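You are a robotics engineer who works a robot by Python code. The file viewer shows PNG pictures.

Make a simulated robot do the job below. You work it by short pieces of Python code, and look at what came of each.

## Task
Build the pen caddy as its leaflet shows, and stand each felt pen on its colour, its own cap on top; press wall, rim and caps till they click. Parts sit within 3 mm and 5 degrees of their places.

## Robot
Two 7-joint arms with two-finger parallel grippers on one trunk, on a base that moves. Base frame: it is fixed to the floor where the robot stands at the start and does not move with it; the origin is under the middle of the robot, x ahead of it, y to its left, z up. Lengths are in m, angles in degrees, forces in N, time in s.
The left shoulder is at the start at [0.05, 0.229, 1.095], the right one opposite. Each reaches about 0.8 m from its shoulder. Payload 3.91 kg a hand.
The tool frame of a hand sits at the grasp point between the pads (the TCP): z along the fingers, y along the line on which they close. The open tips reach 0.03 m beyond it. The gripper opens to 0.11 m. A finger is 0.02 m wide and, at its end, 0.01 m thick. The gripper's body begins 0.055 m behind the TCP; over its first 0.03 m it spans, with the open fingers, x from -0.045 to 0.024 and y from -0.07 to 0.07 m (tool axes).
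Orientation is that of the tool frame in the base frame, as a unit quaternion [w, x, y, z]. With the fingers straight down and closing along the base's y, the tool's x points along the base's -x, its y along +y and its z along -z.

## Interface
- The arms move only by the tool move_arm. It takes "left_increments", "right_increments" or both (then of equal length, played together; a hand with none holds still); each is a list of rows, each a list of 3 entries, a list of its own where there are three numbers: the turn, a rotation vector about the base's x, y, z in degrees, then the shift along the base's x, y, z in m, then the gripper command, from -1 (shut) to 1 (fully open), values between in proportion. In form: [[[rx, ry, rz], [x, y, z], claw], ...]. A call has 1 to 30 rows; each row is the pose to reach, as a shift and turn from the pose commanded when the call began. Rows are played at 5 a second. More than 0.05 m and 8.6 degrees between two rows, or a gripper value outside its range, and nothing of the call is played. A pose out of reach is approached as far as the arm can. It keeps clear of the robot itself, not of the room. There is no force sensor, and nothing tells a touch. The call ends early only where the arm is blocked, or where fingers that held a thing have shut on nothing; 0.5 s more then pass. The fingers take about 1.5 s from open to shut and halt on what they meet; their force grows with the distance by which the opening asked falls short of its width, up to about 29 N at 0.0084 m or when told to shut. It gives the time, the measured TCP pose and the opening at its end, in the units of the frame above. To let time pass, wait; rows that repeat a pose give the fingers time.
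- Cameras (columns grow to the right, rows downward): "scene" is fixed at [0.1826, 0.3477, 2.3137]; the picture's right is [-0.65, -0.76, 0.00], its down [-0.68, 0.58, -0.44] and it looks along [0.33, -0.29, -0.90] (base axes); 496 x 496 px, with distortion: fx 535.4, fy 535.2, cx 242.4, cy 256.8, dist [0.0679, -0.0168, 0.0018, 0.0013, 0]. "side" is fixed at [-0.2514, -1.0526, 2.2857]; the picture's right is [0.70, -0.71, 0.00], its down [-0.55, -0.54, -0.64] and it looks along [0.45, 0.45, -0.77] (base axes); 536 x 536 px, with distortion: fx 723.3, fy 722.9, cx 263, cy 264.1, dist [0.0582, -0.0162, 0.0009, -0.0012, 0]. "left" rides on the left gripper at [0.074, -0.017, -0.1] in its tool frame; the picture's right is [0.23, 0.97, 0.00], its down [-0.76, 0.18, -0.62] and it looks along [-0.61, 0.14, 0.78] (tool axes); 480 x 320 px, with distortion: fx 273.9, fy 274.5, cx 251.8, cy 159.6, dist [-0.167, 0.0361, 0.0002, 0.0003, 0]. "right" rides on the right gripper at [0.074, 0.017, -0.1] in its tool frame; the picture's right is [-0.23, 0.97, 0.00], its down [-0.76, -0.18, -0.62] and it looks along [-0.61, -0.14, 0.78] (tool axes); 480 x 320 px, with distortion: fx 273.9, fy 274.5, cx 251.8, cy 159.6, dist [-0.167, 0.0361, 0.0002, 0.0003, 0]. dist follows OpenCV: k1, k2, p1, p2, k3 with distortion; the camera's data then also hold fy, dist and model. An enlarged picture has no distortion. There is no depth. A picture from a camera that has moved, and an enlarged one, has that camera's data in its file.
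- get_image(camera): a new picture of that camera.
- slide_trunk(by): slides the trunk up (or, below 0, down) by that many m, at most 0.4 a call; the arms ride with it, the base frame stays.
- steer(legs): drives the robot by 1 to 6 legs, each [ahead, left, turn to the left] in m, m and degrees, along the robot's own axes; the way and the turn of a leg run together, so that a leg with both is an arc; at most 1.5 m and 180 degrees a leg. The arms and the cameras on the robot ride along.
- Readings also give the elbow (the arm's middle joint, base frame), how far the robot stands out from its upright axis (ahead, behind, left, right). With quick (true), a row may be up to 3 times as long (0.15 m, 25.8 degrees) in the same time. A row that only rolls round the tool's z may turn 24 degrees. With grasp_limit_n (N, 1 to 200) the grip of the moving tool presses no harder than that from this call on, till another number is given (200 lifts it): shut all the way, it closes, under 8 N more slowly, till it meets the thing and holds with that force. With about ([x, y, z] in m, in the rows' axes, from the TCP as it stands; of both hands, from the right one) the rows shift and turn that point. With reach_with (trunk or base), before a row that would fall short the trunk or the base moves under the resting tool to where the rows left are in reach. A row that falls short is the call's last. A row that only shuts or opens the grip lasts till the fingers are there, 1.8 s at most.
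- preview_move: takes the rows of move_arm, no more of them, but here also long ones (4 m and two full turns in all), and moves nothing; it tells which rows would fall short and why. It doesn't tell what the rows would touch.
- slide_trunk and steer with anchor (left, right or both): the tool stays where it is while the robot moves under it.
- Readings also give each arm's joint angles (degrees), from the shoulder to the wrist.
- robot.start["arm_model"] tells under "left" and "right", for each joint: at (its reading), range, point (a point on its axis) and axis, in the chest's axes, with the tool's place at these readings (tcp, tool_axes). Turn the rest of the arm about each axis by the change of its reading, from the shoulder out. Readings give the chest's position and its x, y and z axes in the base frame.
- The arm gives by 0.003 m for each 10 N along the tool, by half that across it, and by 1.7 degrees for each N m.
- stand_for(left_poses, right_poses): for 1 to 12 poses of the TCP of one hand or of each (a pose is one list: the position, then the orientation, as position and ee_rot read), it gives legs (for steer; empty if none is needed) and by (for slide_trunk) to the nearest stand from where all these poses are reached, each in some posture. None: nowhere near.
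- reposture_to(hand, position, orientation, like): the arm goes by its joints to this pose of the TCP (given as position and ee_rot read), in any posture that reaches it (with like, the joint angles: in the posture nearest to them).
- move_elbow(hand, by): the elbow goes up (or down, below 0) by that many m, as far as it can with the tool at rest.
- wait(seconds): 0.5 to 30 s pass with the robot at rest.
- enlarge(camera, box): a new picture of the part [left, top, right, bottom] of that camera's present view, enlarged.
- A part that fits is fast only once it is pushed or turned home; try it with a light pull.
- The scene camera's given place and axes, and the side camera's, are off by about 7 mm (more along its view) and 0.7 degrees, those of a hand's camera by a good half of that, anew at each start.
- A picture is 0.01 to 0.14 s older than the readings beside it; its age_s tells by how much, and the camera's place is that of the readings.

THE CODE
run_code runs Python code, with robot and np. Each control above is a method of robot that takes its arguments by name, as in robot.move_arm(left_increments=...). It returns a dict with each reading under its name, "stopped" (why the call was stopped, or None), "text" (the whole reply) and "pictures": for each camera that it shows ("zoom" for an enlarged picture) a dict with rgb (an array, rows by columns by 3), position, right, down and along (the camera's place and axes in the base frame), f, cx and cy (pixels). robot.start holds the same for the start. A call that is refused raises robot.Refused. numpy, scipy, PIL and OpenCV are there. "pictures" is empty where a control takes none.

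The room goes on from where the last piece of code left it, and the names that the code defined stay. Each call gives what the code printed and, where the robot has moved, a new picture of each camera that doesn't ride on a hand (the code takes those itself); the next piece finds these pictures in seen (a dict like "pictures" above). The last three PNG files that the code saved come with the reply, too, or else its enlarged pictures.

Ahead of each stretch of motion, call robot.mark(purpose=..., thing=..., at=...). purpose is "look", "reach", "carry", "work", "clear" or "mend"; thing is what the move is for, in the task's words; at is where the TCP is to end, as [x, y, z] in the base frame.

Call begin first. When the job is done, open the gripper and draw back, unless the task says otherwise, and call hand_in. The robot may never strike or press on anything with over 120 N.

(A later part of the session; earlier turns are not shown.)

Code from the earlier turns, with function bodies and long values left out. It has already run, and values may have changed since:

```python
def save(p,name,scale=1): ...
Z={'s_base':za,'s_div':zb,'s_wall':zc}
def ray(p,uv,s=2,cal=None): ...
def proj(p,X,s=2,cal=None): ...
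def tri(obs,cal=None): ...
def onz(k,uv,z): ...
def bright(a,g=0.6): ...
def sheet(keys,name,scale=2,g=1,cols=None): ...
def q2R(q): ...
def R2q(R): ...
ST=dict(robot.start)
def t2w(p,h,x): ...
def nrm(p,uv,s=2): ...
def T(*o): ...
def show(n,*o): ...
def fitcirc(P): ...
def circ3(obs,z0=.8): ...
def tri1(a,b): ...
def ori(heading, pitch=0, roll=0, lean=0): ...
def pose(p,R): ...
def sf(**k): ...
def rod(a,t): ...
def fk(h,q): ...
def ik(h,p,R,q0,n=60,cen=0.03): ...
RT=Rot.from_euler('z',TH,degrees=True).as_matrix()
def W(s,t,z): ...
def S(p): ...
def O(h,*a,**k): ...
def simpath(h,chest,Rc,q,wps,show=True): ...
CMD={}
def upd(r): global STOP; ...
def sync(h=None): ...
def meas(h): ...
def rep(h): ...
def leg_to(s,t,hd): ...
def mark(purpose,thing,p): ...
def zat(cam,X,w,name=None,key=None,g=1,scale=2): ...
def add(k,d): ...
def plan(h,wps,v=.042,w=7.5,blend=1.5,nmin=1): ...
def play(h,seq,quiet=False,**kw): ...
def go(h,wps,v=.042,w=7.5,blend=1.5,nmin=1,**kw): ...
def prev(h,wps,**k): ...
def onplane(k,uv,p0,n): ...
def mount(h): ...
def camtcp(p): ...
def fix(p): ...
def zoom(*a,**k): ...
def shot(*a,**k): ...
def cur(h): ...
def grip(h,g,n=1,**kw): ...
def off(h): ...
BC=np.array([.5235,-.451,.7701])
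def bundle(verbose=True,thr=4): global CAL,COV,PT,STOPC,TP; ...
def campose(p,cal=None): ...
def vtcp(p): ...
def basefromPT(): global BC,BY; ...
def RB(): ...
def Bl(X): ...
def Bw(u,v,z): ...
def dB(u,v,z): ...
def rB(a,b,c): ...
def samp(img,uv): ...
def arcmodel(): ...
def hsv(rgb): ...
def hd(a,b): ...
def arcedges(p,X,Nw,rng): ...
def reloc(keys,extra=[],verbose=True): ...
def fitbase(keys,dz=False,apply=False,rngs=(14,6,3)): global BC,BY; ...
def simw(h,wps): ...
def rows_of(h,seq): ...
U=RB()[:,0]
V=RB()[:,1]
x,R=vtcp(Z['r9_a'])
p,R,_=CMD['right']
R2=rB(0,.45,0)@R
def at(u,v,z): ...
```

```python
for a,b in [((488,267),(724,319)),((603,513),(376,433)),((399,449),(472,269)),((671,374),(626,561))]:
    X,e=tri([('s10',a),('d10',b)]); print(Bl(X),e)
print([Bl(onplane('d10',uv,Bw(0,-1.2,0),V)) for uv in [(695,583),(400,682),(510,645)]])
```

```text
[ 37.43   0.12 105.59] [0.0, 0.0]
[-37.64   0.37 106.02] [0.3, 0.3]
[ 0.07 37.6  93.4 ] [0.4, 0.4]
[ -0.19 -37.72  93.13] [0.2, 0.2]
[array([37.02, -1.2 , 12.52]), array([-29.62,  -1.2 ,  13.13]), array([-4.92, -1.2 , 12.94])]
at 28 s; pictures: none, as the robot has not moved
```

```python
p,R,_=CMD['right']
go('right',[(p+dB(.1,-.2,-12.7),)],nmin=4)
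zat('side',BC+[0,0,.05],90,'b.png',key='d11',g=.8); zat('scene',BC+[0,0,.05],83,key='s11',g=.8); fitbase(['d11','s11']);
WC,_=circ3([('s_wall',[(504,495),(822,495),(663,352),(663,638)]),('d_wall',[(343,380),(710,380),(527,251),(527,517)])]); print(WC,S(WC[:3]))
def chest(): return np.array(ST['chest position']),np.array(ST['chest axes']).T
def ikw(h,p,R,q0,**k):
    c,Rc=chest(); return ik(h,Rc.T@(p-c),Rc.T@R,q0,**k)
def jpath(h,qa,qb,n=10):
    c,Rc=chest()
    for u in np.linspace(0,1,n+1):
        x,R,P,A=fk(h,np.array(qa)*(1-u)+np.array(qb)*u); x=c+Rc@x; R=Rc@R
        print('tip',S(x+R@[0,0,.03]).round(3),'cam',S(x+R@[.08,.017,-.1]).round(3),'wrist',S(c+Rc@P[5]).round(3),'z',S(R[:,2]).round(2))
p,R,_=CMD['right']
qa=simw('right',[(p+dB(-35,0,15),),(p+dB(-45,15,150),)])
qb,e,_=ikw('right',WC[:3]+[0,0,.06],O(0),[80,0,-85,60,85,-90,60]); print(qb,e)
jpath('right',qa,qb)
```

```text
right S [ 0.5718 -0.3057  0.8032] err mm [ 0.3 -0.5  1.3] deg [ 0.06 -0.05 -0.19] w 0.0014 q [ 10.  77. -67. 113. 116.  68. -45.] elb [ 0.23 -0.43  1.01] t 29.2 stopped None
base shift (u,v,z) mm [0.1  0.23 0.  ] yaw -0.24 n [65, 63] med px 0.285
[ 0.7429 -0.1322  0.8568  0.0417] [0.7529 0.0494 0.8568]
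0          [  6.  82. -68. 120. 114.  73. -45.] err 0.000 worst 0.000 elbow [ 0.23 -0.43  1.03]
1          [ 12. 103. -63. 143. 130.  73. -50.] err 0.006 worst 0.006 elbow [ 0.21 -0.44  1.15]
[ 88.6114   5.7171 -84.1616  48.9966  85.2155 -93.3954  43.1921] 3.139188502335584e-05
tip [ 0.561 -0.293  0.951] cam [ 0.435 -0.253  0.871] wrist [ 0.344 -0.253  0.952] z [ 0.98 -0.18 -0.  ]
tip [ 0.607 -0.255  0.918] cam [ 0.473 -0.227  0.846] wrist [ 0.387 -0.26   0.925] z [ 1.    0.02 -0.03]
tip [ 0.648 -0.207  0.888] cam [ 0.507 -0.197  0.828] wrist [ 0.435 -0.257  0.904] z [ 0.97  0.23 -0.07]
tip [ 0.684 -0.151  0.861] cam [ 0.537 -0.164  0.816] wrist [ 0.487 -0.245  0.891] z [ 0.89  0.43 -0.14]
tip [ 0.711 -0.093  0.837] cam [ 0.565 -0.131  0.812] wrist [ 0.541 -0.223  0.888] z [ 0.77  0.59 -0.23]
tip [ 0.731 -0.038  0.818] cam [ 0.591 -0.1    0.818] wrist [ 0.596 -0.192  0.897] z [ 0.62  0.7  -0.36]
tip [0.744 0.007 0.805] cam [ 0.615 -0.07   0.836] wrist [ 0.647 -0.154  0.918] z [ 0.44  0.73 -0.52]
tip [0.752 0.039 0.801] cam [ 0.638 -0.04   0.866] wrist [ 0.69  -0.108  0.952] z [ 0.28  0.67 -0.69]
tip [0.757 0.055 0.81 ] cam [ 0.657 -0.008  0.908] wrist [ 0.724 -0.058  0.996] z [ 0.15  0.51 -0.84]
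tip [0.758 0.057 0.838] cam [0.67  0.027 0.959] wrist [ 0.746 -0.005  1.048] z [ 0.06  0.28 -0.96]
tip [0.753 0.049 0.887] cam [0.673 0.066 1.017] wrist [0.753 0.049 1.107] z [ 0.  0. -1.]
at 29 s; pictures: scene, side, b.png
```

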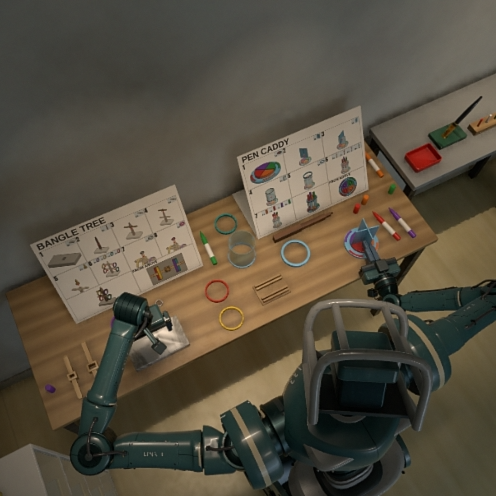

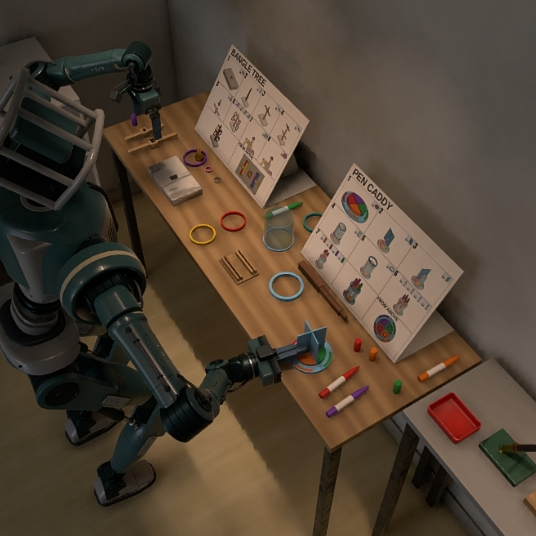

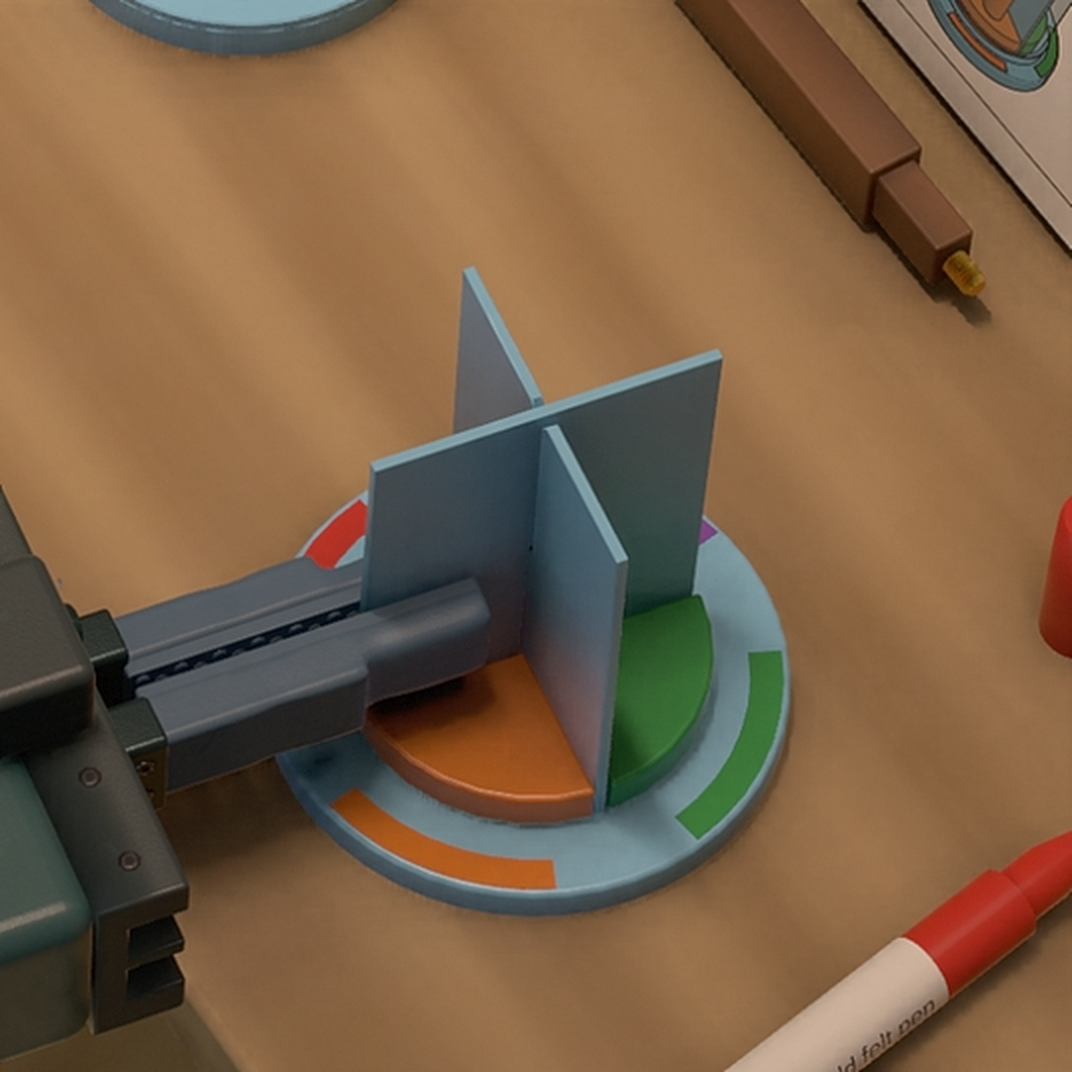

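```python
save(bright(Z['s11']['rgb'],.8)[100:400,100:400],'a.png',2)
print([Bl(onplane('d11',uv,Bw(0,.2,0),V)) for uv in [(719,352),(372,466)]],[Bl(onplane('d10',uv,Bw(0,.2,0),V)) for uv in [(724,319),(376,433)]])
for a,b in [((W(.58,-.22,.98),O(15,90)),WC[:3]+[0,0,.11]),((W(.6,-.18,1.0),O(30,90)),WC[:3]+[0,0,.09])]:
    qa=simw('right',[(p+dB(-35,0,15),),(p+dB(-35,15,110),),a])
    qb,e,_=ikw('right',b,O(0),[80,0,-85,60,85,-90,60]); print(qb,e)
    jpath('right',qa,qb)
```

```text
[array([37.18,  0.2 , 94.1 ]), array([-38.44,   0.2 ,  94.83])] [array([ 37.45,   0.2 , 105.43]), array([-38.02,   0.2 , 106.14])]
0          [  6.  82. -68. 120. 114.  73. -45.] err 0.000 worst 0.000 elbow [ 0.23 -0.43  1.03]
1          [ 10.  95. -63. 137. 125.  73. -51.] err 0.000 worst 0.000 elbow [ 0.22 -0.44  1.1 ]
2          [ 17. 102. -53. 137. 119.  43. -40.] err 0.000 worst 0.000 elbow [ 0.21 -0.44  1.14]
[ 93.3475   4.9307 -82.7165  47.3174  87.3188 -97.8298  42.5407] 4.0380272928542433e-05
tip [ 0.609 -0.212  0.98 ] cam [ 0.479 -0.23   0.9  ] wrist [ 0.397 -0.269  0.98 ] z [0.97 0.26 0.  ]
tip [ 0.643 -0.198  0.949] cam [ 0.507 -0.22   0.88 ] wrist [ 0.438 -0.277  0.961] z [ 0.93  0.36 -0.06]
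tip [ 0.675 -0.172  0.918] cam [ 0.535 -0.204  0.864] wrist [ 0.483 -0.275  0.947] z [ 0.87  0.47 -0.13]
tip [ 0.705 -0.137  0.889] cam [ 0.562 -0.181  0.854] wrist [ 0.532 -0.263  0.939] z [ 0.79  0.57 -0.23]
tip [ 0.73  -0.096  0.865] cam [ 0.588 -0.154  0.854] wrist [ 0.582 -0.24   0.939] z [ 0.67  0.66 -0.34]
tip [ 0.749 -0.052  0.848] cam [ 0.614 -0.124  0.864] wrist [ 0.631 -0.207  0.951] z [ 0.53  0.7  -0.47]
tip [ 0.761 -0.013  0.84 ] cam [ 0.637 -0.091  0.886] wrist [ 0.676 -0.165  0.974] z [ 0.39  0.69 -0.61]
tip [0.767 0.018 0.842] cam [ 0.656 -0.056  0.919] wrist [ 0.713 -0.117  1.007] z [ 0.24  0.61 -0.75]
tip [0.768 0.038 0.858] cam [ 0.67  -0.018  0.962] wrist [ 0.739 -0.064  1.051] z [ 0.13  0.46 -0.88]
tip [0.764 0.047 0.889] cam [0.676 0.023 1.012] wrist [ 0.753 -0.008  1.102] z [ 0.05  0.25 -0.97]
tip [0.753 0.049 0.937] cam [0.673 0.066 1.067] wrist [0.753 0.049 1.157] z [ 0.  0. -1.]
0          [  6.  82. -68. 120. 114.  73. -45.] err 0.000 worst 0.000 elbow [ 0.23 -0.43  1.03]
1          [ 10.  95. -63. 137. 125.  73. -51.] err 0.000 worst 0.000 elbow [ 0.22 -0.44  1.1 ]
2          [ 21.  97. -47. 132. 103.  26. -24.] err 0.000 worst 0.000 elbow [ 0.22 -0.44  1.12]
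[ 91.4343   5.3699 -83.2819  48.2782  86.5001 -96.0683  42.9316] 3.5974149706966806e-05
tip [ 0.626 -0.165  1.   ] cam [ 0.505 -0.215  0.92 ] wrist [ 0.435 -0.275  1.   ] z [0.87 0.5  0.  ]
tip [ 0.66  -0.166  0.964] cam [ 0.529 -0.214  0.899] wrist [ 0.473 -0.281  0.984] z [ 0.85  0.52 -0.09]
tip [ 0.691 -0.154  0.928] cam [ 0.553 -0.204  0.882] wrist [ 0.514 -0.278  0.97 ] z [ 0.8   0.56 -0.19]
tip [ 0.719 -0.13   0.894] cam [ 0.577 -0.184  0.871] wrist [ 0.558 -0.263  0.961] z [ 0.73  0.61 -0.31]
tip [ 0.741 -0.096  0.866] cam [ 0.601 -0.158  0.869] wrist [ 0.602 -0.238  0.96 ] z [ 0.63  0.65 -0.43]
tip [ 0.757 -0.059  0.846] cam [ 0.623 -0.127  0.877] wrist [ 0.645 -0.204  0.968] z [ 0.51  0.66 -0.55]
tip [ 0.766 -0.022  0.836] cam [ 0.642 -0.092  0.894] wrist [ 0.684 -0.161  0.985] z [ 0.37  0.63 -0.68]
tip [0.769 0.008 0.836] cam [ 0.659 -0.055  0.922] wrist [ 0.716 -0.113  1.012] z [ 0.24  0.55 -0.8 ]
tip [0.768 0.03  0.849] cam [ 0.67  -0.016  0.958] wrist [ 0.739 -0.06   1.048] z [ 0.13  0.41 -0.9 ]
tip [0.763 0.043 0.875] cam [0.675 0.024 1.   ] wrist [ 0.752 -0.006  1.09 ] z [ 0.05  0.22 -0.97]
tip [0.753 0.049 0.917] cam [0.673 0.066 1.047] wrist [0.753 0.049 1.137] z [ 0.  0. -1.]
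at 29 s; pictures: a.png
```

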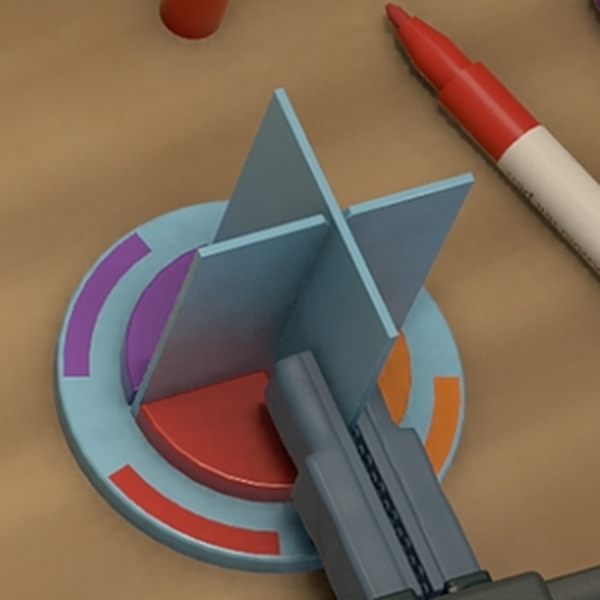

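```python
def simseq(h,seq,every=2,q=None):
    q=np.array(ST[h+'_joint angles']) if q is None else q; c,Rc=chest()
    for i,(p_,R_,g) in enumerate(seq):
        q,e,el=ikw(h,p_,R_,q,n=25)
        if i%every==0 or i==len(seq)-1 or e>.002: print(i,q.round(),round(e,3),S(p_).round(3),'elb',S(c+Rc@el).round(2))
    return q
p,R,_=CMD['right']
wps=[(p+dB(-30,0,25),None,.03),(p+dB(-32,15,115),),(W(.6,-.19,.98),O(33,88),.06),(W(.665,-.105,.97),O(38,52),.11),(WC[:3]+[0,0,.075],O(0)),(WC[:3]+[0,0,.045],)]
seq=plan('right',wps); simseq('right',seq); prev('right',wps)
```

```text
0 [  9.  79. -67. 116. 115.  69. -45.] 0.0 [ 0.563 -0.304  0.809] elb [ 0.23 -0.43  1.02]
2 [  8.  89. -65. 130. 121.  72. -49.] 0.0 [ 0.542 -0.292  0.874] elb [ 0.22 -0.44  1.08]
4 [ 12.  98. -61. 137. 123.  62. -47.] 0.0 [ 0.555 -0.264  0.931] elb [ 0.22 -0.44  1.12]
6 [ 15. 100. -56. 135. 114.  45. -38.] 0.0 [ 0.575 -0.231  0.952] elb [ 0.21 -0.44  1.14]
8 [ 19.  98. -50. 130.  96.  28. -18.] 0.0 [ 0.595 -0.198  0.974] elb [ 0.21 -0.44  1.13]
10 [-26.  97.   8. 128. 144.   8. -59.] 0.0 [ 0.623 -0.16   0.976] elb [ 0.25 -0.44  1.12]
12 [-33. 126.  12. 124. 146.   9. -39.] 0.0 [ 0.65  -0.125  0.972] elb [ 0.33 -0.38  1.24]
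14 [-35. 146.  13. 117. 134.   4.  -3.] 0.022 [ 0.674 -0.088  0.966] elb [ 0.37 -0.3   1.3 ]
15 [-36. 146.  15. 113. 122.  -1.  20.] 0.068 [ 0.685 -0.07   0.961] elb [ 0.38 -0.3   1.29]
16 [-48. 146.  37. 107.  97. -28.  42.] 0.0 [ 0.695 -0.052  0.957] elb [ 0.42 -0.29  1.26]
17 [-58. 146.  50. 101.  97. -42.  43.] 0.002 [ 0.705 -0.034  0.952] elb [ 0.44 -0.29  1.23]
18 [-65. 146.  61.  93.  98. -55.  45.] 0.032 [ 0.716 -0.016  0.948] elb [ 0.46 -0.29  1.2 ]
19 [-65. 146.  63.  86. 103. -61.  46.] 0.094 [0.726 0.002 0.943] elb [ 0.46 -0.29  1.2 ]
20 [-65. 146.  64.  78. 108. -67.  47.] 0.152 [0.736 0.02  0.939] elb [ 0.46 -0.29  1.2 ]
21 [-65. 146.  64.  71. 112. -72.  48.] 0.208 [0.747 0.038 0.934] elb [ 0.46 -0.29  1.2 ]
22 [-65. 146.  62.  68. 115. -73.  49.] 0.245 [0.753 0.049 0.912] elb [ 0.46 -0.29  1.2 ]
23 [-65. 146.  61.  68. 116. -71.  49.] 0.249 [0.753 0.049 0.902] elb [ 0.46 -0.29  1.2 ]
24 rows: right hand would fall short: row 16, 17, 18, 19, 20, 21, 22, 23, 24 (row 16: joint 2, 5 at its end (1 is at the shoulder); short by 0.023 m and 8.0 degrees; another posture of the arm reaches the last pose; with reach_with the robot looks for a place from which the rows are in reach)
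at 29 s; pictures: scene, side
```

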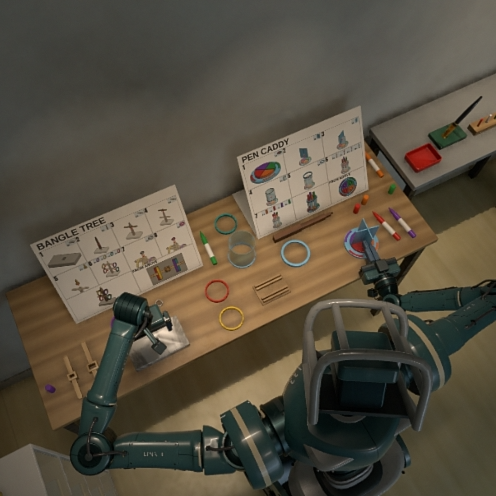

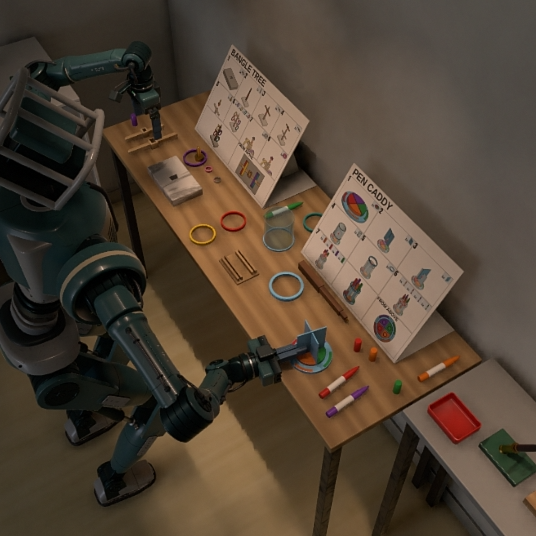

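```python
def boxpts(x,y,z,d=.005):
    g=[np.linspace(a,b,max(2,int(abs(b-a)/d)+1)) for a,b in(x,y,z)]; P=np.array(np.meshgrid(*g)).reshape(3,-1).T
    m=np.zeros(len(P),bool)
    for i in range(3): m|=np.isclose(P[:,i],g[i][0])|np.isclose(P[:,i],g[i][-1])
    return P[m]
_F=np.vstack([boxpts((-.01,.01),(0,.0095),(.003,.028),.003),boxpts((-.011,.011),(0,.0135),(-.02,.003),.004),boxpts((-.012,.012),(0,.017),(-.066,-.02))])
_B=np.vstack([boxpts((-.024,.024),(-.06,.06),(-.095,-.055)),boxpts((-.045,-.02),(-.017,.017),(-.09,-.058))])
def handpts(h,w):
    sg=1 if h=='right' else -1; f=_F+[0,w/2,0]
    return {'finger':(np.vstack([f,f*[1,-1,1]]),0),'body':(_B,0),'cam':(np.array([[.081,.019*sg,-.109]]),.021),'stalk':(np.array([[.05,.012*sg,-.118],[.06,.014*sg,-.115]]),.012),'flange':(np.array([[0,0,z] for z in(-.105,-.12,-.135,-.15)]),.039),'wrist':(np.array([[0,0,-.19]]),.053)}
def sdbox(c,R,hs):
    def f(P):
        q=np.abs((P-c)@R)-hs; return np.linalg.norm(np.maximum(q,0),axis=1)+np.minimum(q.max(1),0)
    return f
def sdcyl(a,b,r):
    a=np.array(a);b=np.array(b);L=np.linalg.norm(b-a);d=(b-a)/L
    def f(P):
        t=(P-a)@d; q=np.c_[np.linalg.norm(P-a-t[:,None]*d,axis=1)-r,np.abs(t-L/2)-L/2]; return np.linalg.norm(np.maximum(q,0),axis=1)+np.minimum(q.max(1),0)
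    return f
TZ=.762
def leaf(t0,t1):
    a=np.array([.777,0,.764]);b=np.array([.93,0,1.029]);d=(b-a)/np.linalg.norm(b-a); R=np.array([d,[0,1,0],np.cross(d,[0,1,0])]).T
    return sdbox(RT@((a+b)/2+[0,(t0+t1)/2,0]),RT@R,[np.linalg.norm(b-a)/2,(t1-t0)/2,.003])
ENV={'table':sdbox(W(.742,.105,TZ-.02),RT,[.225,.65,.02]),'leaf1':leaf(-.444,-.023),'leaf2':leaf(.173,.595),
'caddy':sdcyl(BC,BC+[0,0,.094],.038),'plate':sdcyl(BC-[0,0,.008],BC,.055),'wall':sdcyl(WC[:3]-[0,0,.095],WC[:3],.042),'post':sdbox(W(.755,-.17,TZ+.012),RT,[.015,.115,.013]),'rack':sdbox(W(.607,.02,TZ+.009),RT,[.035,.05,.009])}
for c in 'rogp': ENV[c+'cap']=sdcyl(PT[c+'cap']-[0,0,.04],PT[c+'cap'],.0088)
def clear(h,p,R,w,elbow=None,skip=(),held=None):
    out={}; parts={k:(p+P@R.T,r) for k,(P,r) in handpts(h,w).items()}
    if held is not None: parts['held']=(p+held[0]@R.T,held[1])
    if elbow is not None:
        wr=p+R@[0,0,-.19]; parts['fore']=(np.linspace(wr,elbow,12)[1:7],.042); parts['elbow']=(np.linspace(wr,elbow,12)[7:],.06)
    for k,(P,r) in parts.items():
        for n,f in ENV.items():
            if n in skip or (k,n) in skip: continue
            out[k,n]=f(P).min()-r
    return out
def summarize(L,lim=.03):
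    for k in L[0]:
        v=[l[k] for l in L]
        if min(v)<lim: print('  ',k,'%.1f mm at %d/%d'%(min(v)*1000,np.argmin(v),len(v)-1))
def jclear(h,qa,qb,w,n=30,lim=.04,**k):
    c,Rc=chest(); L=[]; zs=[]
    for u in np.linspace(0,1,n+1):
        x,R,P,A=fk(h,np.array(qa)*(1-u)+np.array(qb)*u); L.append(clear(h,c+Rc@x,Rc@R,w,c+Rc@P[3],**k)); zs.append((c+Rc@x)[2])
    print('min tcp z',round(min(zs),3)); summarize(L,lim)
def sclear(h,seq,lim=.025,q=None,wmin=0,**k):
    q=np.array(ST[h+'_joint angles']) if q is None else q; c,Rc=chest(); L=[]; worst=0
    for p_,R_,g in seq:
        q,e,el=ikw(h,p_,R_,q,n=25); worst=max(worst,e); L.append(clear(h,p_,R_,max(g,wmin),c+Rc@el,**k))
    print('end q',q.round(),'worst ik',round(worst,4)); summarize(L,lim); return q
p,R,_=CMD['right']
wps=[(p+dB(-30,0,25),None,.035),(p+dB(-34,35,100),None,.06),(W(.57,-.18,.95),O(20,90),.11)]
qa=sclear('right',plan('right',wps)); prev('right',wps)
for b in [W(.68,-.03,.95),W(.7,0,.97),W(.72,.02,.98)]:
    qb,e,_=ikw('right',b,O(0),[80,10,-85,70,85,-90,50]); print(qb.round(),e)
    jclear('right',qa,qb,.11)
```

```text
end q [ 16.  94. -56. 137. 114.  42. -45.] worst ik 0.0001
   ('finger', 'caddy') -13.5 mm at 0/8
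   ('body', 'table') 22.6 mm at 0/8
9 rows: every row is in reach
[ 90.  29. -82.  83.  89. -98.  55.] 3.063052379472971e-05
min tcp z 0.873
[ 92.  21. -82.  74.  90. -99.  53.] 3.308662957541535e-05
min tcp z 0.875
   ('finger', 'wall') 34.9 mm at 21/30
[  94.   15.  -82.   65.   89. -100.   50.] 3.418248810889159e-05
min tcp z 0.87
   ('finger', 'wall') 18.3 mm at 22/30
   ('finger', 'post') 31.6 mm at 16/30
at 29 s; pictures: scene, side
```

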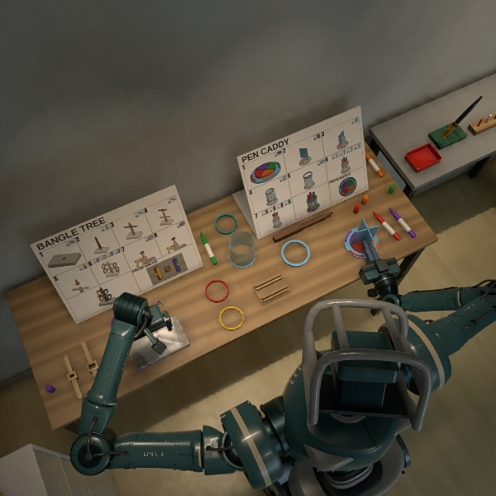

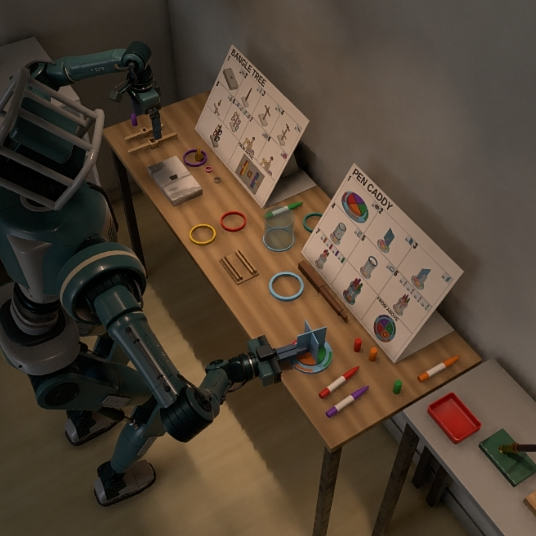

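```python
p,R,_=CMD['right']
wps=[(p+dB(-32,0,25),None,.035),(p+dB(-34,10,90),None,.06),(W(.57,-.18,.95),O(20,90),.11)]
mark('clear','second divider',wps[-1][0])
grip('right',.02)
go('right',wps,v=.03,blend=1.2)
zat('side',BC+[0,0,.05],90,'a.png',key='d12',g=.8); zat('scene',BC+[0,0,.05],83,'b.png',key='s12',g=.8); fitbase(['d12','s12'])
for b in [W(.66,-.04,.915),W(.67,-.03,.91),W(.65,-.06,.92)]:
    qb,e,_=ikw('right',b,O(0),[85,30,-82,85,85,-95,50]); print(qb.round(),e)
    jclear('right',ST['right_joint angles'],qb,.11,lim=.06)
```

```text
right S [ 0.5718 -0.3057  0.8031] err mm [ 0.3 -0.5  1.2] deg [ 0.17  0.09 -0.27] w 0.0205 q [ 10.  77. -67. 113. 116.  68. -45.] elb [ 0.23 -0.43  1.01] t 30.0 stopped None
right S [ 0.5694 -0.1802  0.9494] err mm [-0.6 -0.1 -0.6] deg [0.08 0.   0.42] w 0.1101 q [ 16.  94. -55. 137. 114.  42. -44.] elb [ 0.22 -0.44  1.1 ] t 32.6 stopped None
base shift (u,v,z) mm [0.03 0.24 0.  ] yaw -0.16 n [79, 44] med px 0.285
[ 86.  33. -83.  90.  87. -95.  57.] 2.577851228570313e-05
min tcp z 0.859
   ('finger', 'table') 35.4 mm at 20/30
   ('finger', 'wall') 53.9 mm at 30/30
   ('finger', 'rack') 24.8 mm at 20/30
[ 86.  30. -83.  87.  86. -94.  57.] 2.483214324798516e-05
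min tcp z 0.853
   ('finger', 'table') 29.3 mm at 20/30
   ('finger', 'wall') 41.1 mm at 30/30
   ('finger', 'rack') 22.0 mm at 20/30
[ 86.  37. -82.  94.  87. -96.  57.] 2.6773085801554253e-05
min tcp z 0.865
   ('finger', 'table') 41.6 mm at 20/30
   ('finger', 'rack') 35.4 mm at 19/30
at 33 s; pictures: scene, side, a.png, b.png
```

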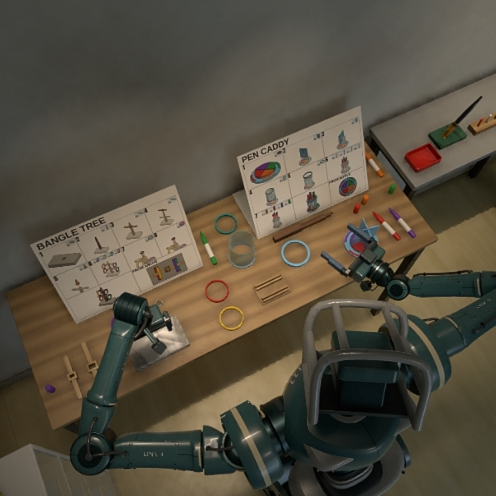

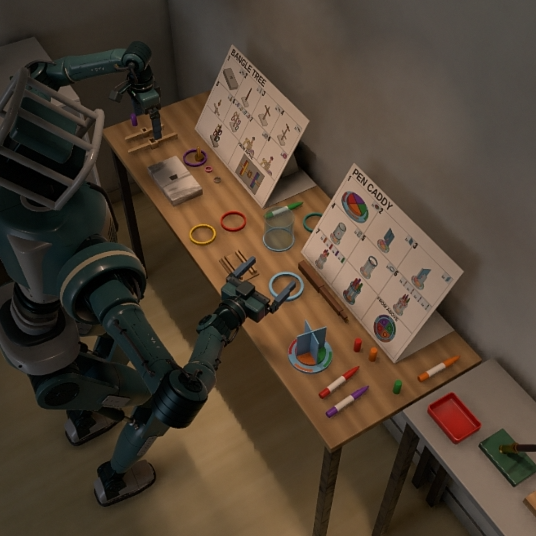

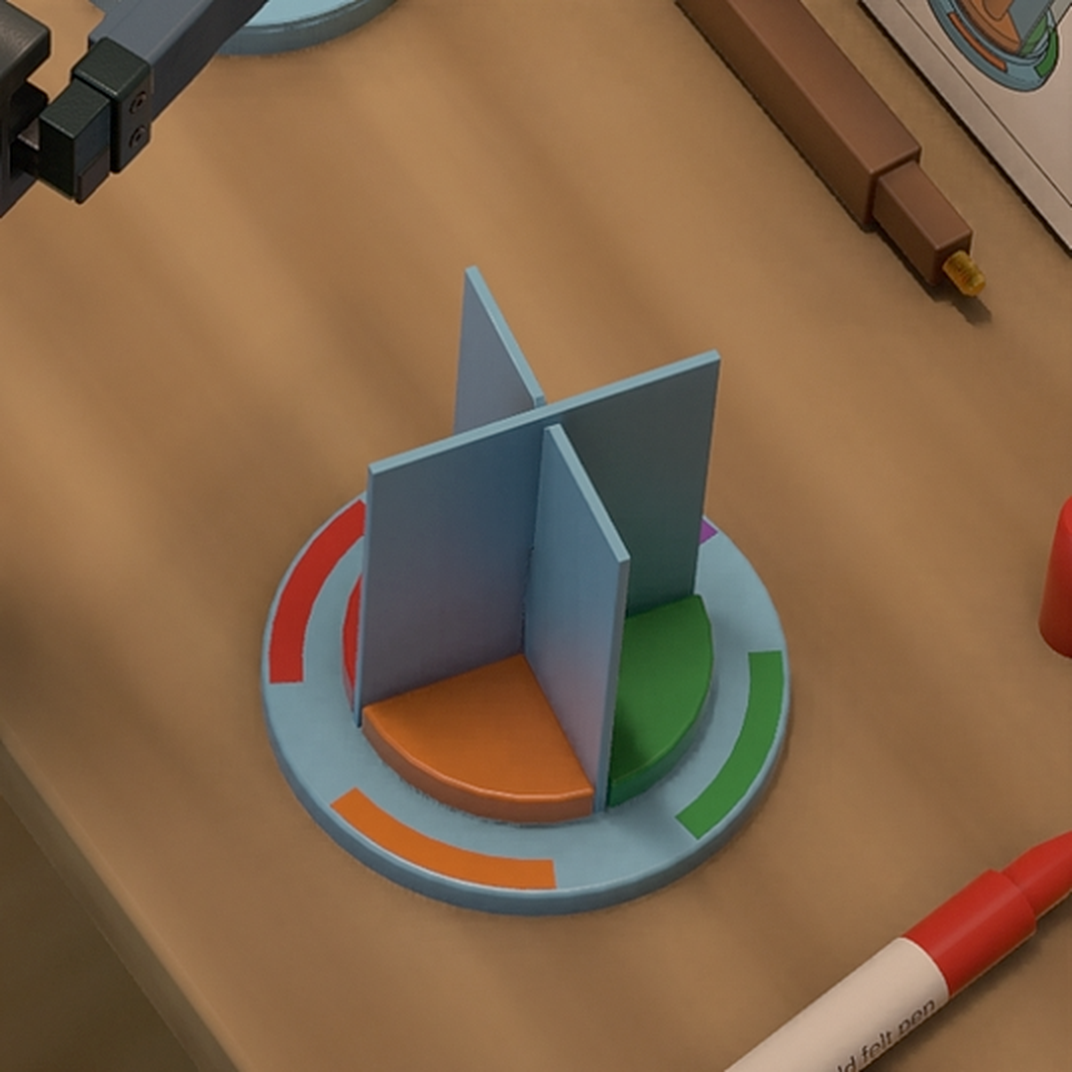

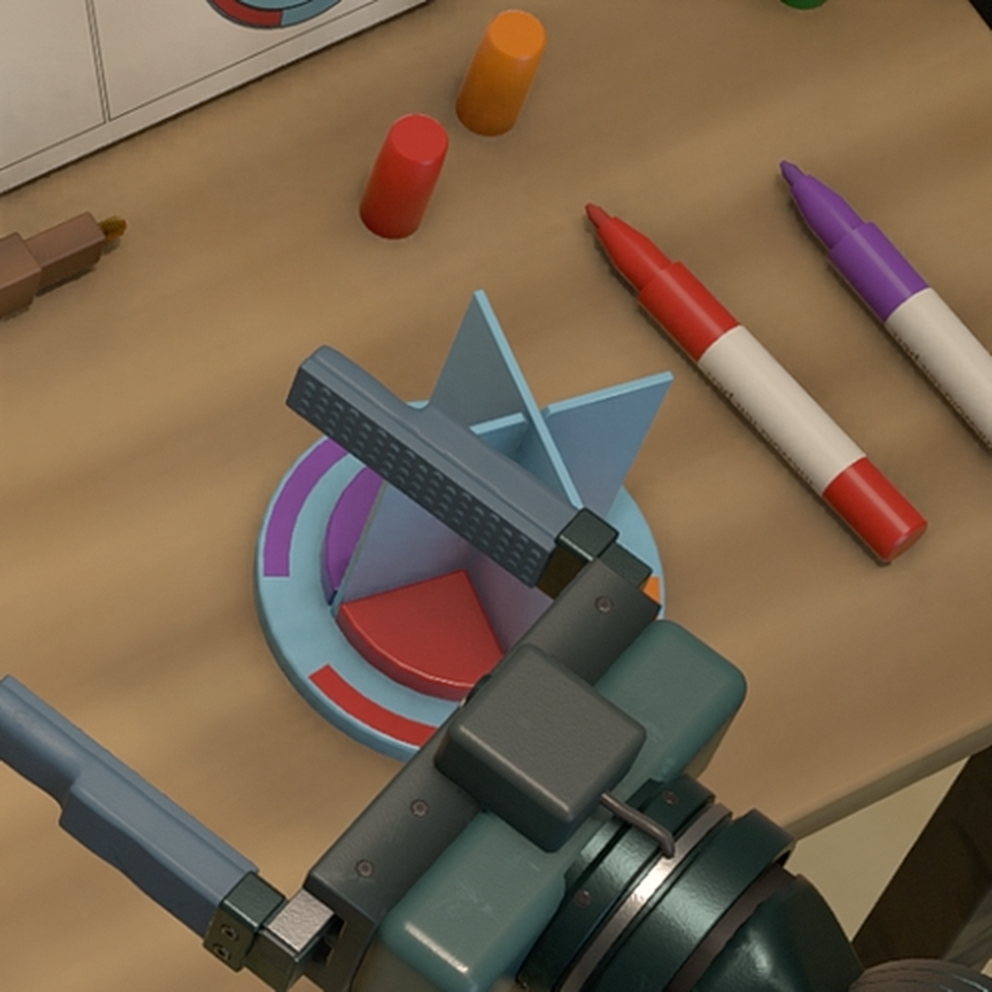

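```python
def repost(h,p,R,like):
    r=upd(robot.reposture_to(hand=h,position=[float(v) for v in p],orientation=R2q(R),like=[float(v) for v in like])); CMD[h]=(np.array(p),R,CMD[h][2]); rep(h); return r
mark('reach','wall',WC[:3]-[0,0,.015])
for b in [W(.66,-.05,.95),W(.65,-.07,.92),W(.63,-.09,.92)]:
    qb,e,_=ikw('right',b,O(0),[85,35,-82,90,85,-95,55]); print(qb.round(),e); jclear('right',ST['right_joint angles'],qb,.11,lim=.06)
    try: r=repost('right',b,O(0),qb); print(r['text']); break
    except robot.Refused as e: print(e)
shot('right','a.png',key='r13',g=.8);
```

```text
[ 90.  34. -82.  90.  90. -98.  56.] 3.131871036495638e-05
min tcp z 0.879
   ('finger', 'table') 55.4 mm at 19/30
   ('finger', 'rack') 45.8 mm at 19/30
right S [ 0.6587 -0.0499  0.9507] err mm [-1.2  0.4  0.7] deg [-0.23  0.03 -0.04] w 0.1101 q [ 91.  34. -84.  90.  91. -97.  57.] elb [ 0.48 -0.29  1.1 ] t 36.3 stopped None
time: 36.3
left_position: [0.6419, 0.2726, 1.022]
left_ee_rot: [0.0, 0.119, 0.993, 0.0]
left_gripper_width: 0.1099
left_joint angles: [91.5, 66.6, -69.4, 110.9, -81.2, 110.2, -134.0]
left_elbow: [0.4831, 0.5049, 1.1073]
right_position: [0.6276, -0.2061, 0.9507]
right_ee_rot: [0.0, 0.121, 0.993, -0.002]
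right_gripper_width: 0.1101
right_joint angles: [91.2, 34.1, -83.7, 90.3, 90.8, -97.0, 56.6]
right_elbow: [0.3942, -0.3963, 1.1033]
trunk travel left (down, up): [-0.315, 0.188]
robot x, y, heading: [0.1778, 0.0595, -13.9]
stands out: [0.547, 0.295, 0.574, 0.451]
chest position: [0.1788, 0.0569, 1.0961]
chest axes: [[0.9715, -0.2371, 0.0], [0.2371, 0.9715, 0.0001], [0.0, -0.0001, 1.0]]
at 36 s; pictures: scene, side, a.png
```

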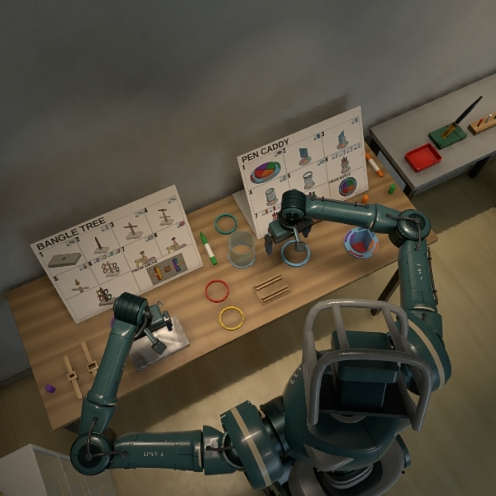

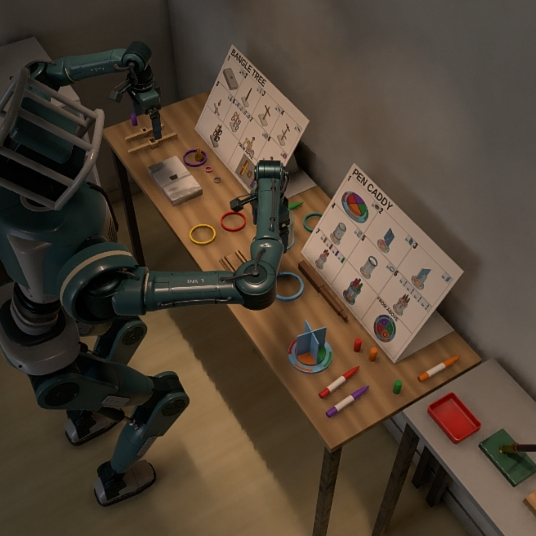

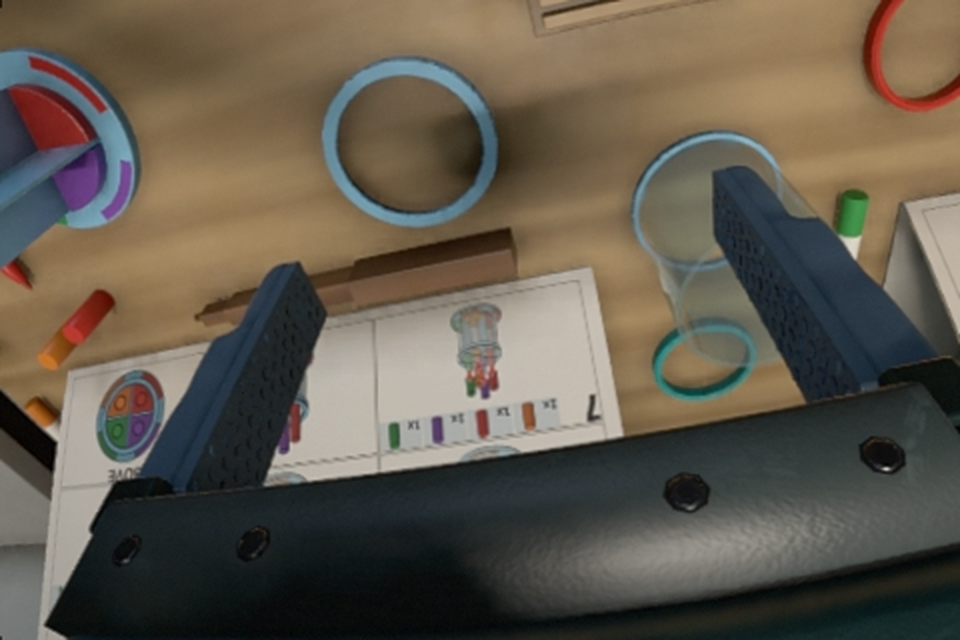

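```python
zoom('right',[135,22,279,118],key='r13_rim'); zoom('right',[20,180,110,240],key='r13_top'); sheet(['r13_rim','r13_top'],'a.png',g=.8)
zat('side',BC+[0,0,.05],90,key='d13',g=.8); zat('scene',BC+[0,0,.05],83,'b.png',key='s13',g=.8); fitbase(['d13','s13'],apply=True)
# rectify the top view of the leaflet
a=W(.777,0,.7662);b=W(.9265,0,1.027);d=(b-a)/np.linalg.norm(b-a); e=W(0,-1,0); nL=np.cross(e,d)
c0=onplane('scene0',(2*348,2*186),a,nL)
g=np.linspace(-.045,.045,600); X=c0+g[None,:,None]*e-g[:,None,None]*d
zat('side',c0,90,key='d_top')
ims=[bright(samp(Z[k]['rgb'].astype(float),proj(Z[k],X,1)),.7) for k in ['r13_top','d_top']]
save(np.concatenate(ims,1),'c.png')
```

```text
base shift (u,v,z) mm [0.12 0.22 0.  ] yaw -0.2 n [78, 75] med px 0.28
at 36 s; pictures: a.png, b.png, c.png
```

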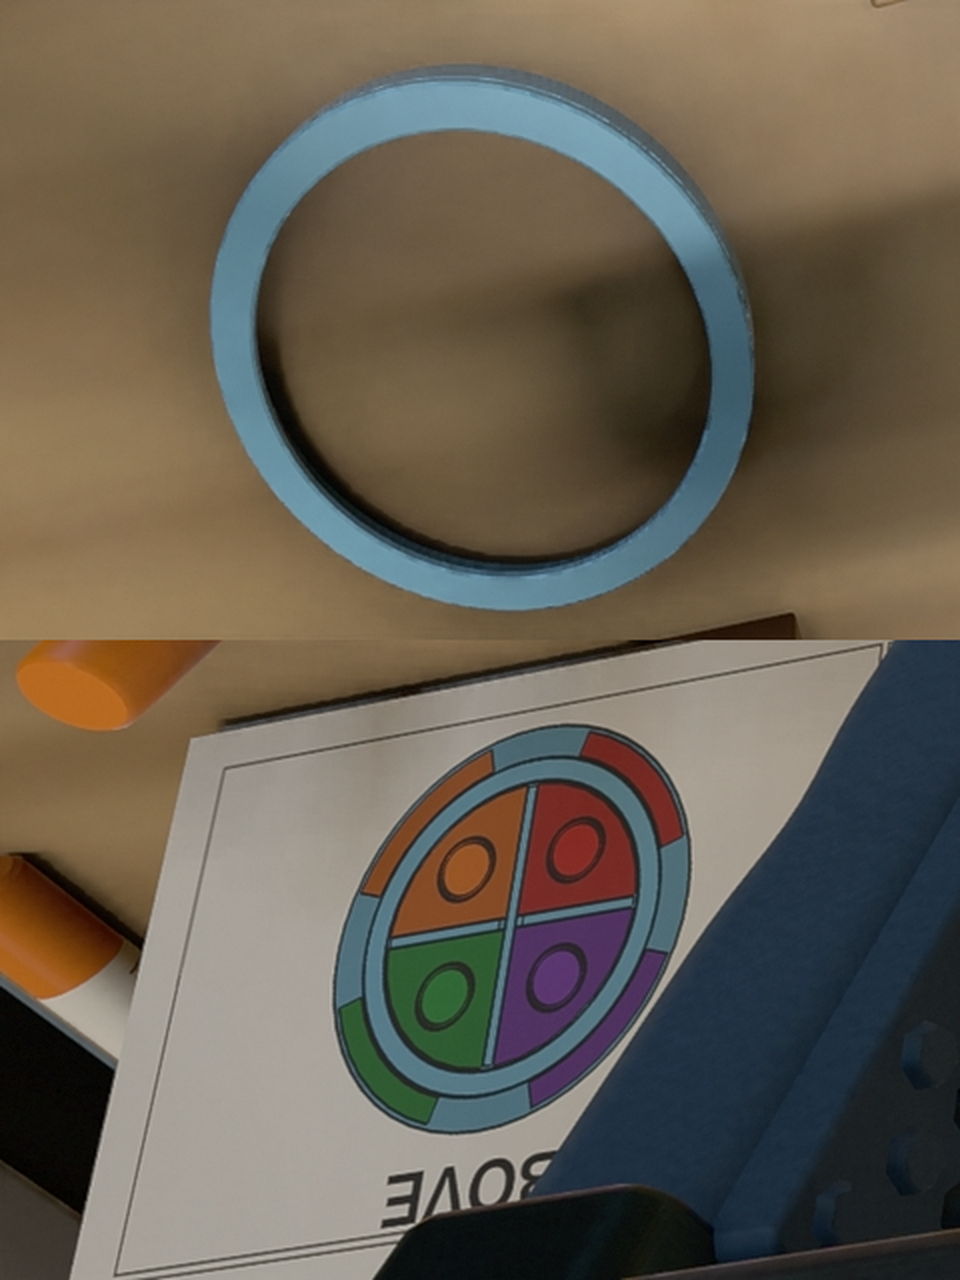

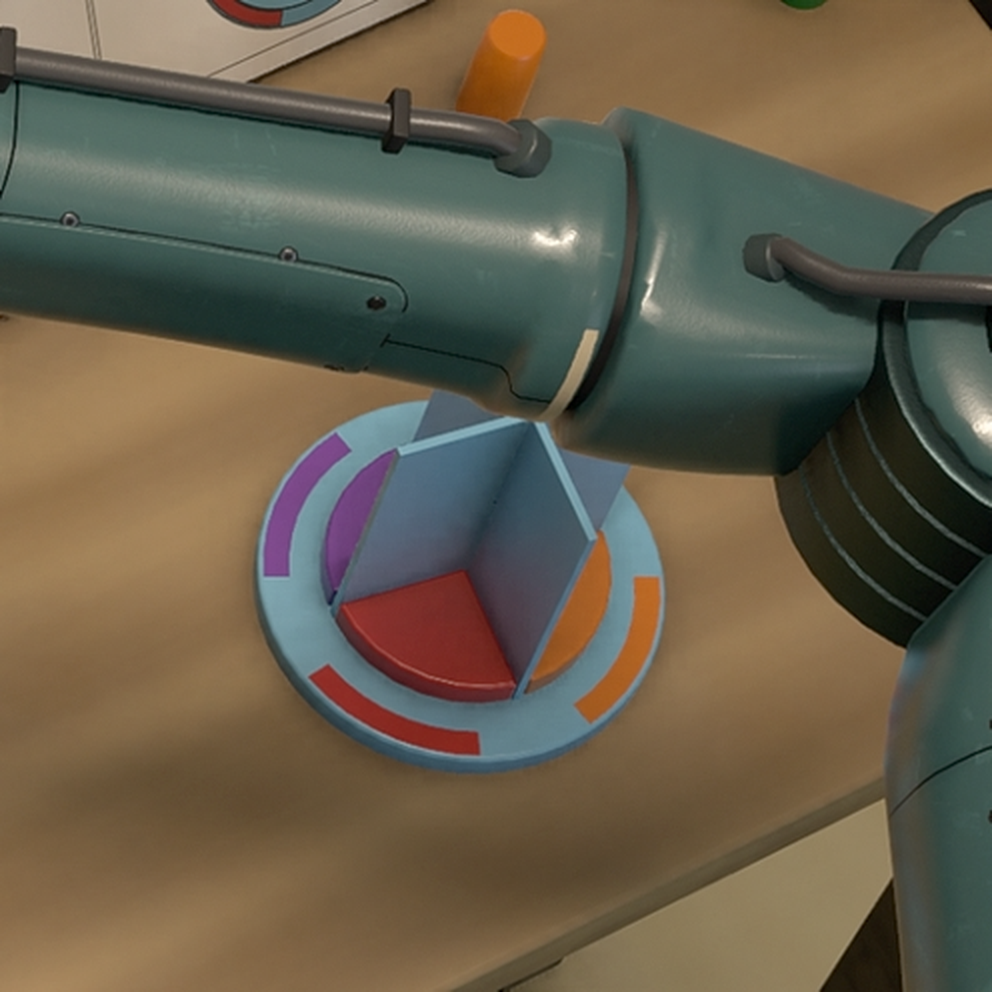

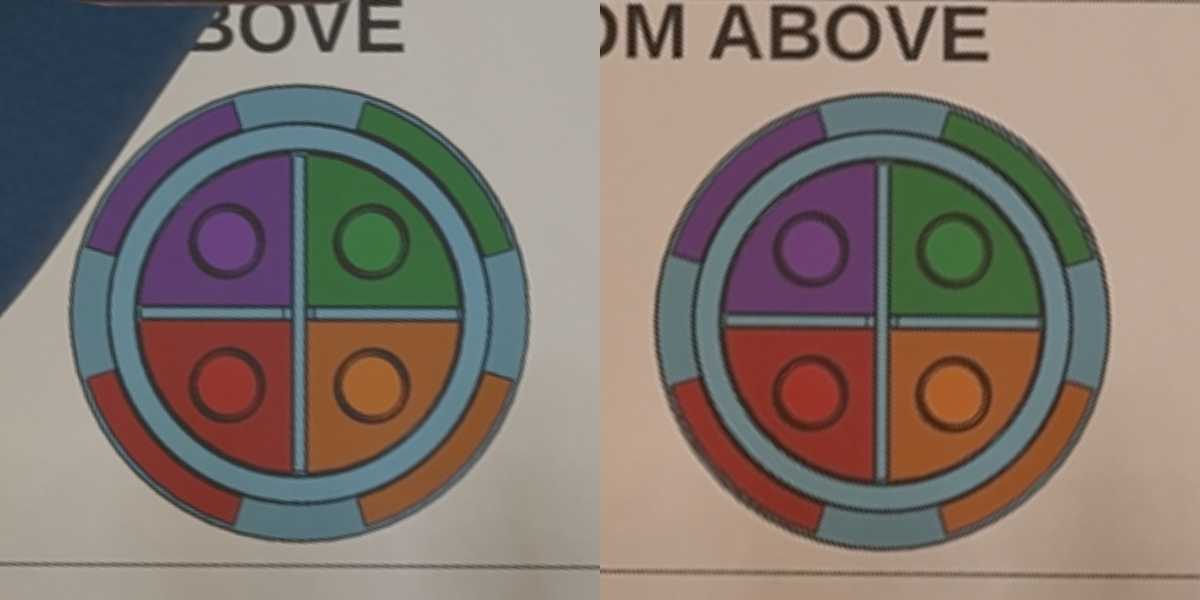

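```python
wps=[(WC[:3]+[0,0,.055],),(WC[:3]+[0,0,-.012],None,.104)]
seq=plan('right',wps,v=.025,blend=1.2); sclear('right',seq); prev('right',wps)
seq.append((seq[-1][0],seq[-1][1],0))
play('right',seq)
shot('right','a.png',key='r14',g=.8); print(S(camtcp(Z['r14'])[0]))
```

```text
end q [ 84.   5. -92.  47.  87. -84.  43.] worst ik 0.0
   ('finger', 'wall') 10.0 mm at 10/10
7 rows: every row is in reach
right S [0.753  0.0483 0.8441] err mm [-0.2 -1.2 -0.7] deg [ 0.23 -0.03 -0.04] w 0.0825 q [ 83.   6. -89.  48.  85. -86.  42.] elb [ 0.52 -0.14  1.06] t 40.0 stopped None
[0.755  0.0488 0.8435]
at 40 s; pictures: scene, side, a.png
```

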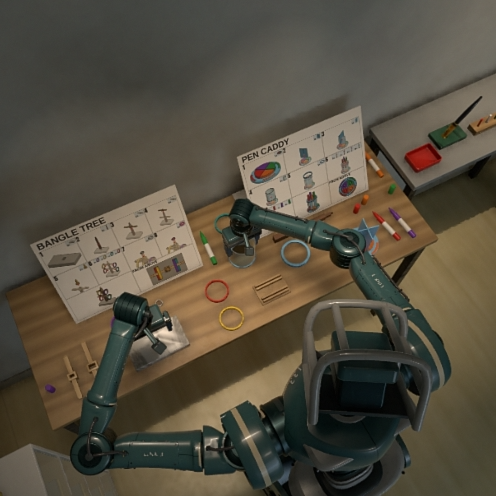

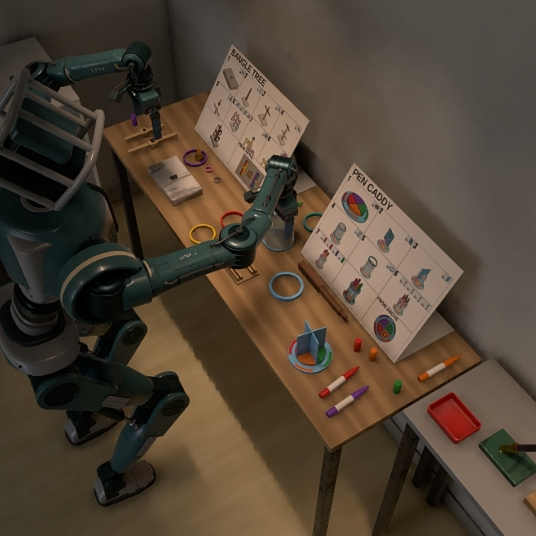

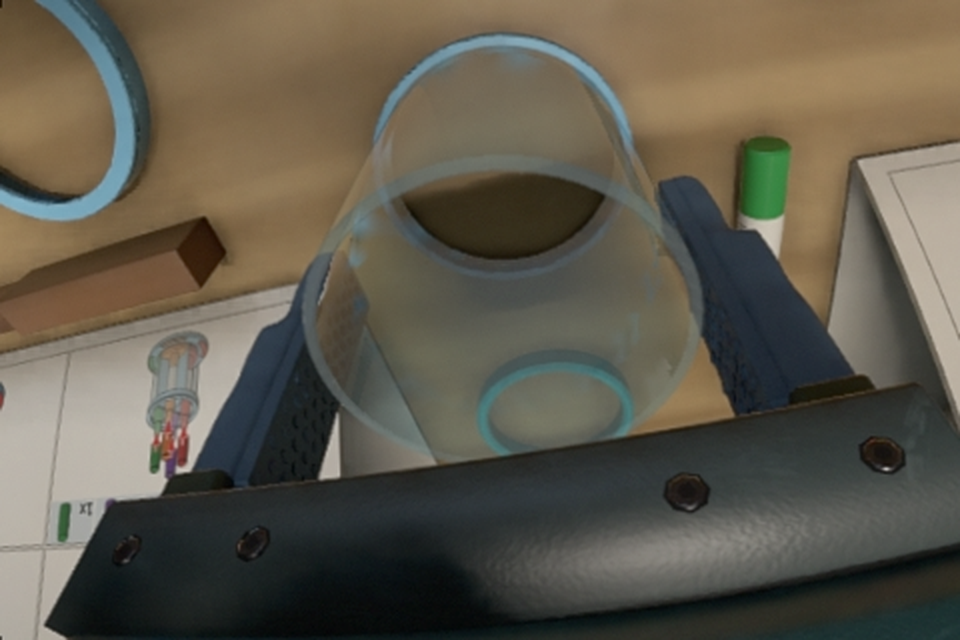

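```python
zoom('right',[340,55,460,135],key='r14_g')
ENV.pop('wall')
mark('carry','wall',BC+[0,0,.083])
p,R,_=CMD['right']
wps=[(p+[0,0,.05],),(W(.70,-.07,.975),),(BC+[0,0,.215],),(BC+[0,0,.188],)]
go('right',wps,v=.035,blend=1.3)
shot('right','a.png',key='r15',g=.8)
zat('side',BC+[0,0,.08],90,'b.png',key='d15',g=.8); zat('scene',BC+[0,0,.08],83,'c.png',key='s15',g=.8);
```

```text
right S [ 0.6158 -0.3132  0.9584] err mm [-0.4 -1.   0.1] deg [ 0.24  0.09 -0.04] w 0.0825 q [ 91.  70. -82.  93.  91. -99.  24.] elb [ 0.34 -0.41  1.1 ] t 43.7 stopped None
at 44 s; pictures: scene, side, a.png, b.png, c.png
```

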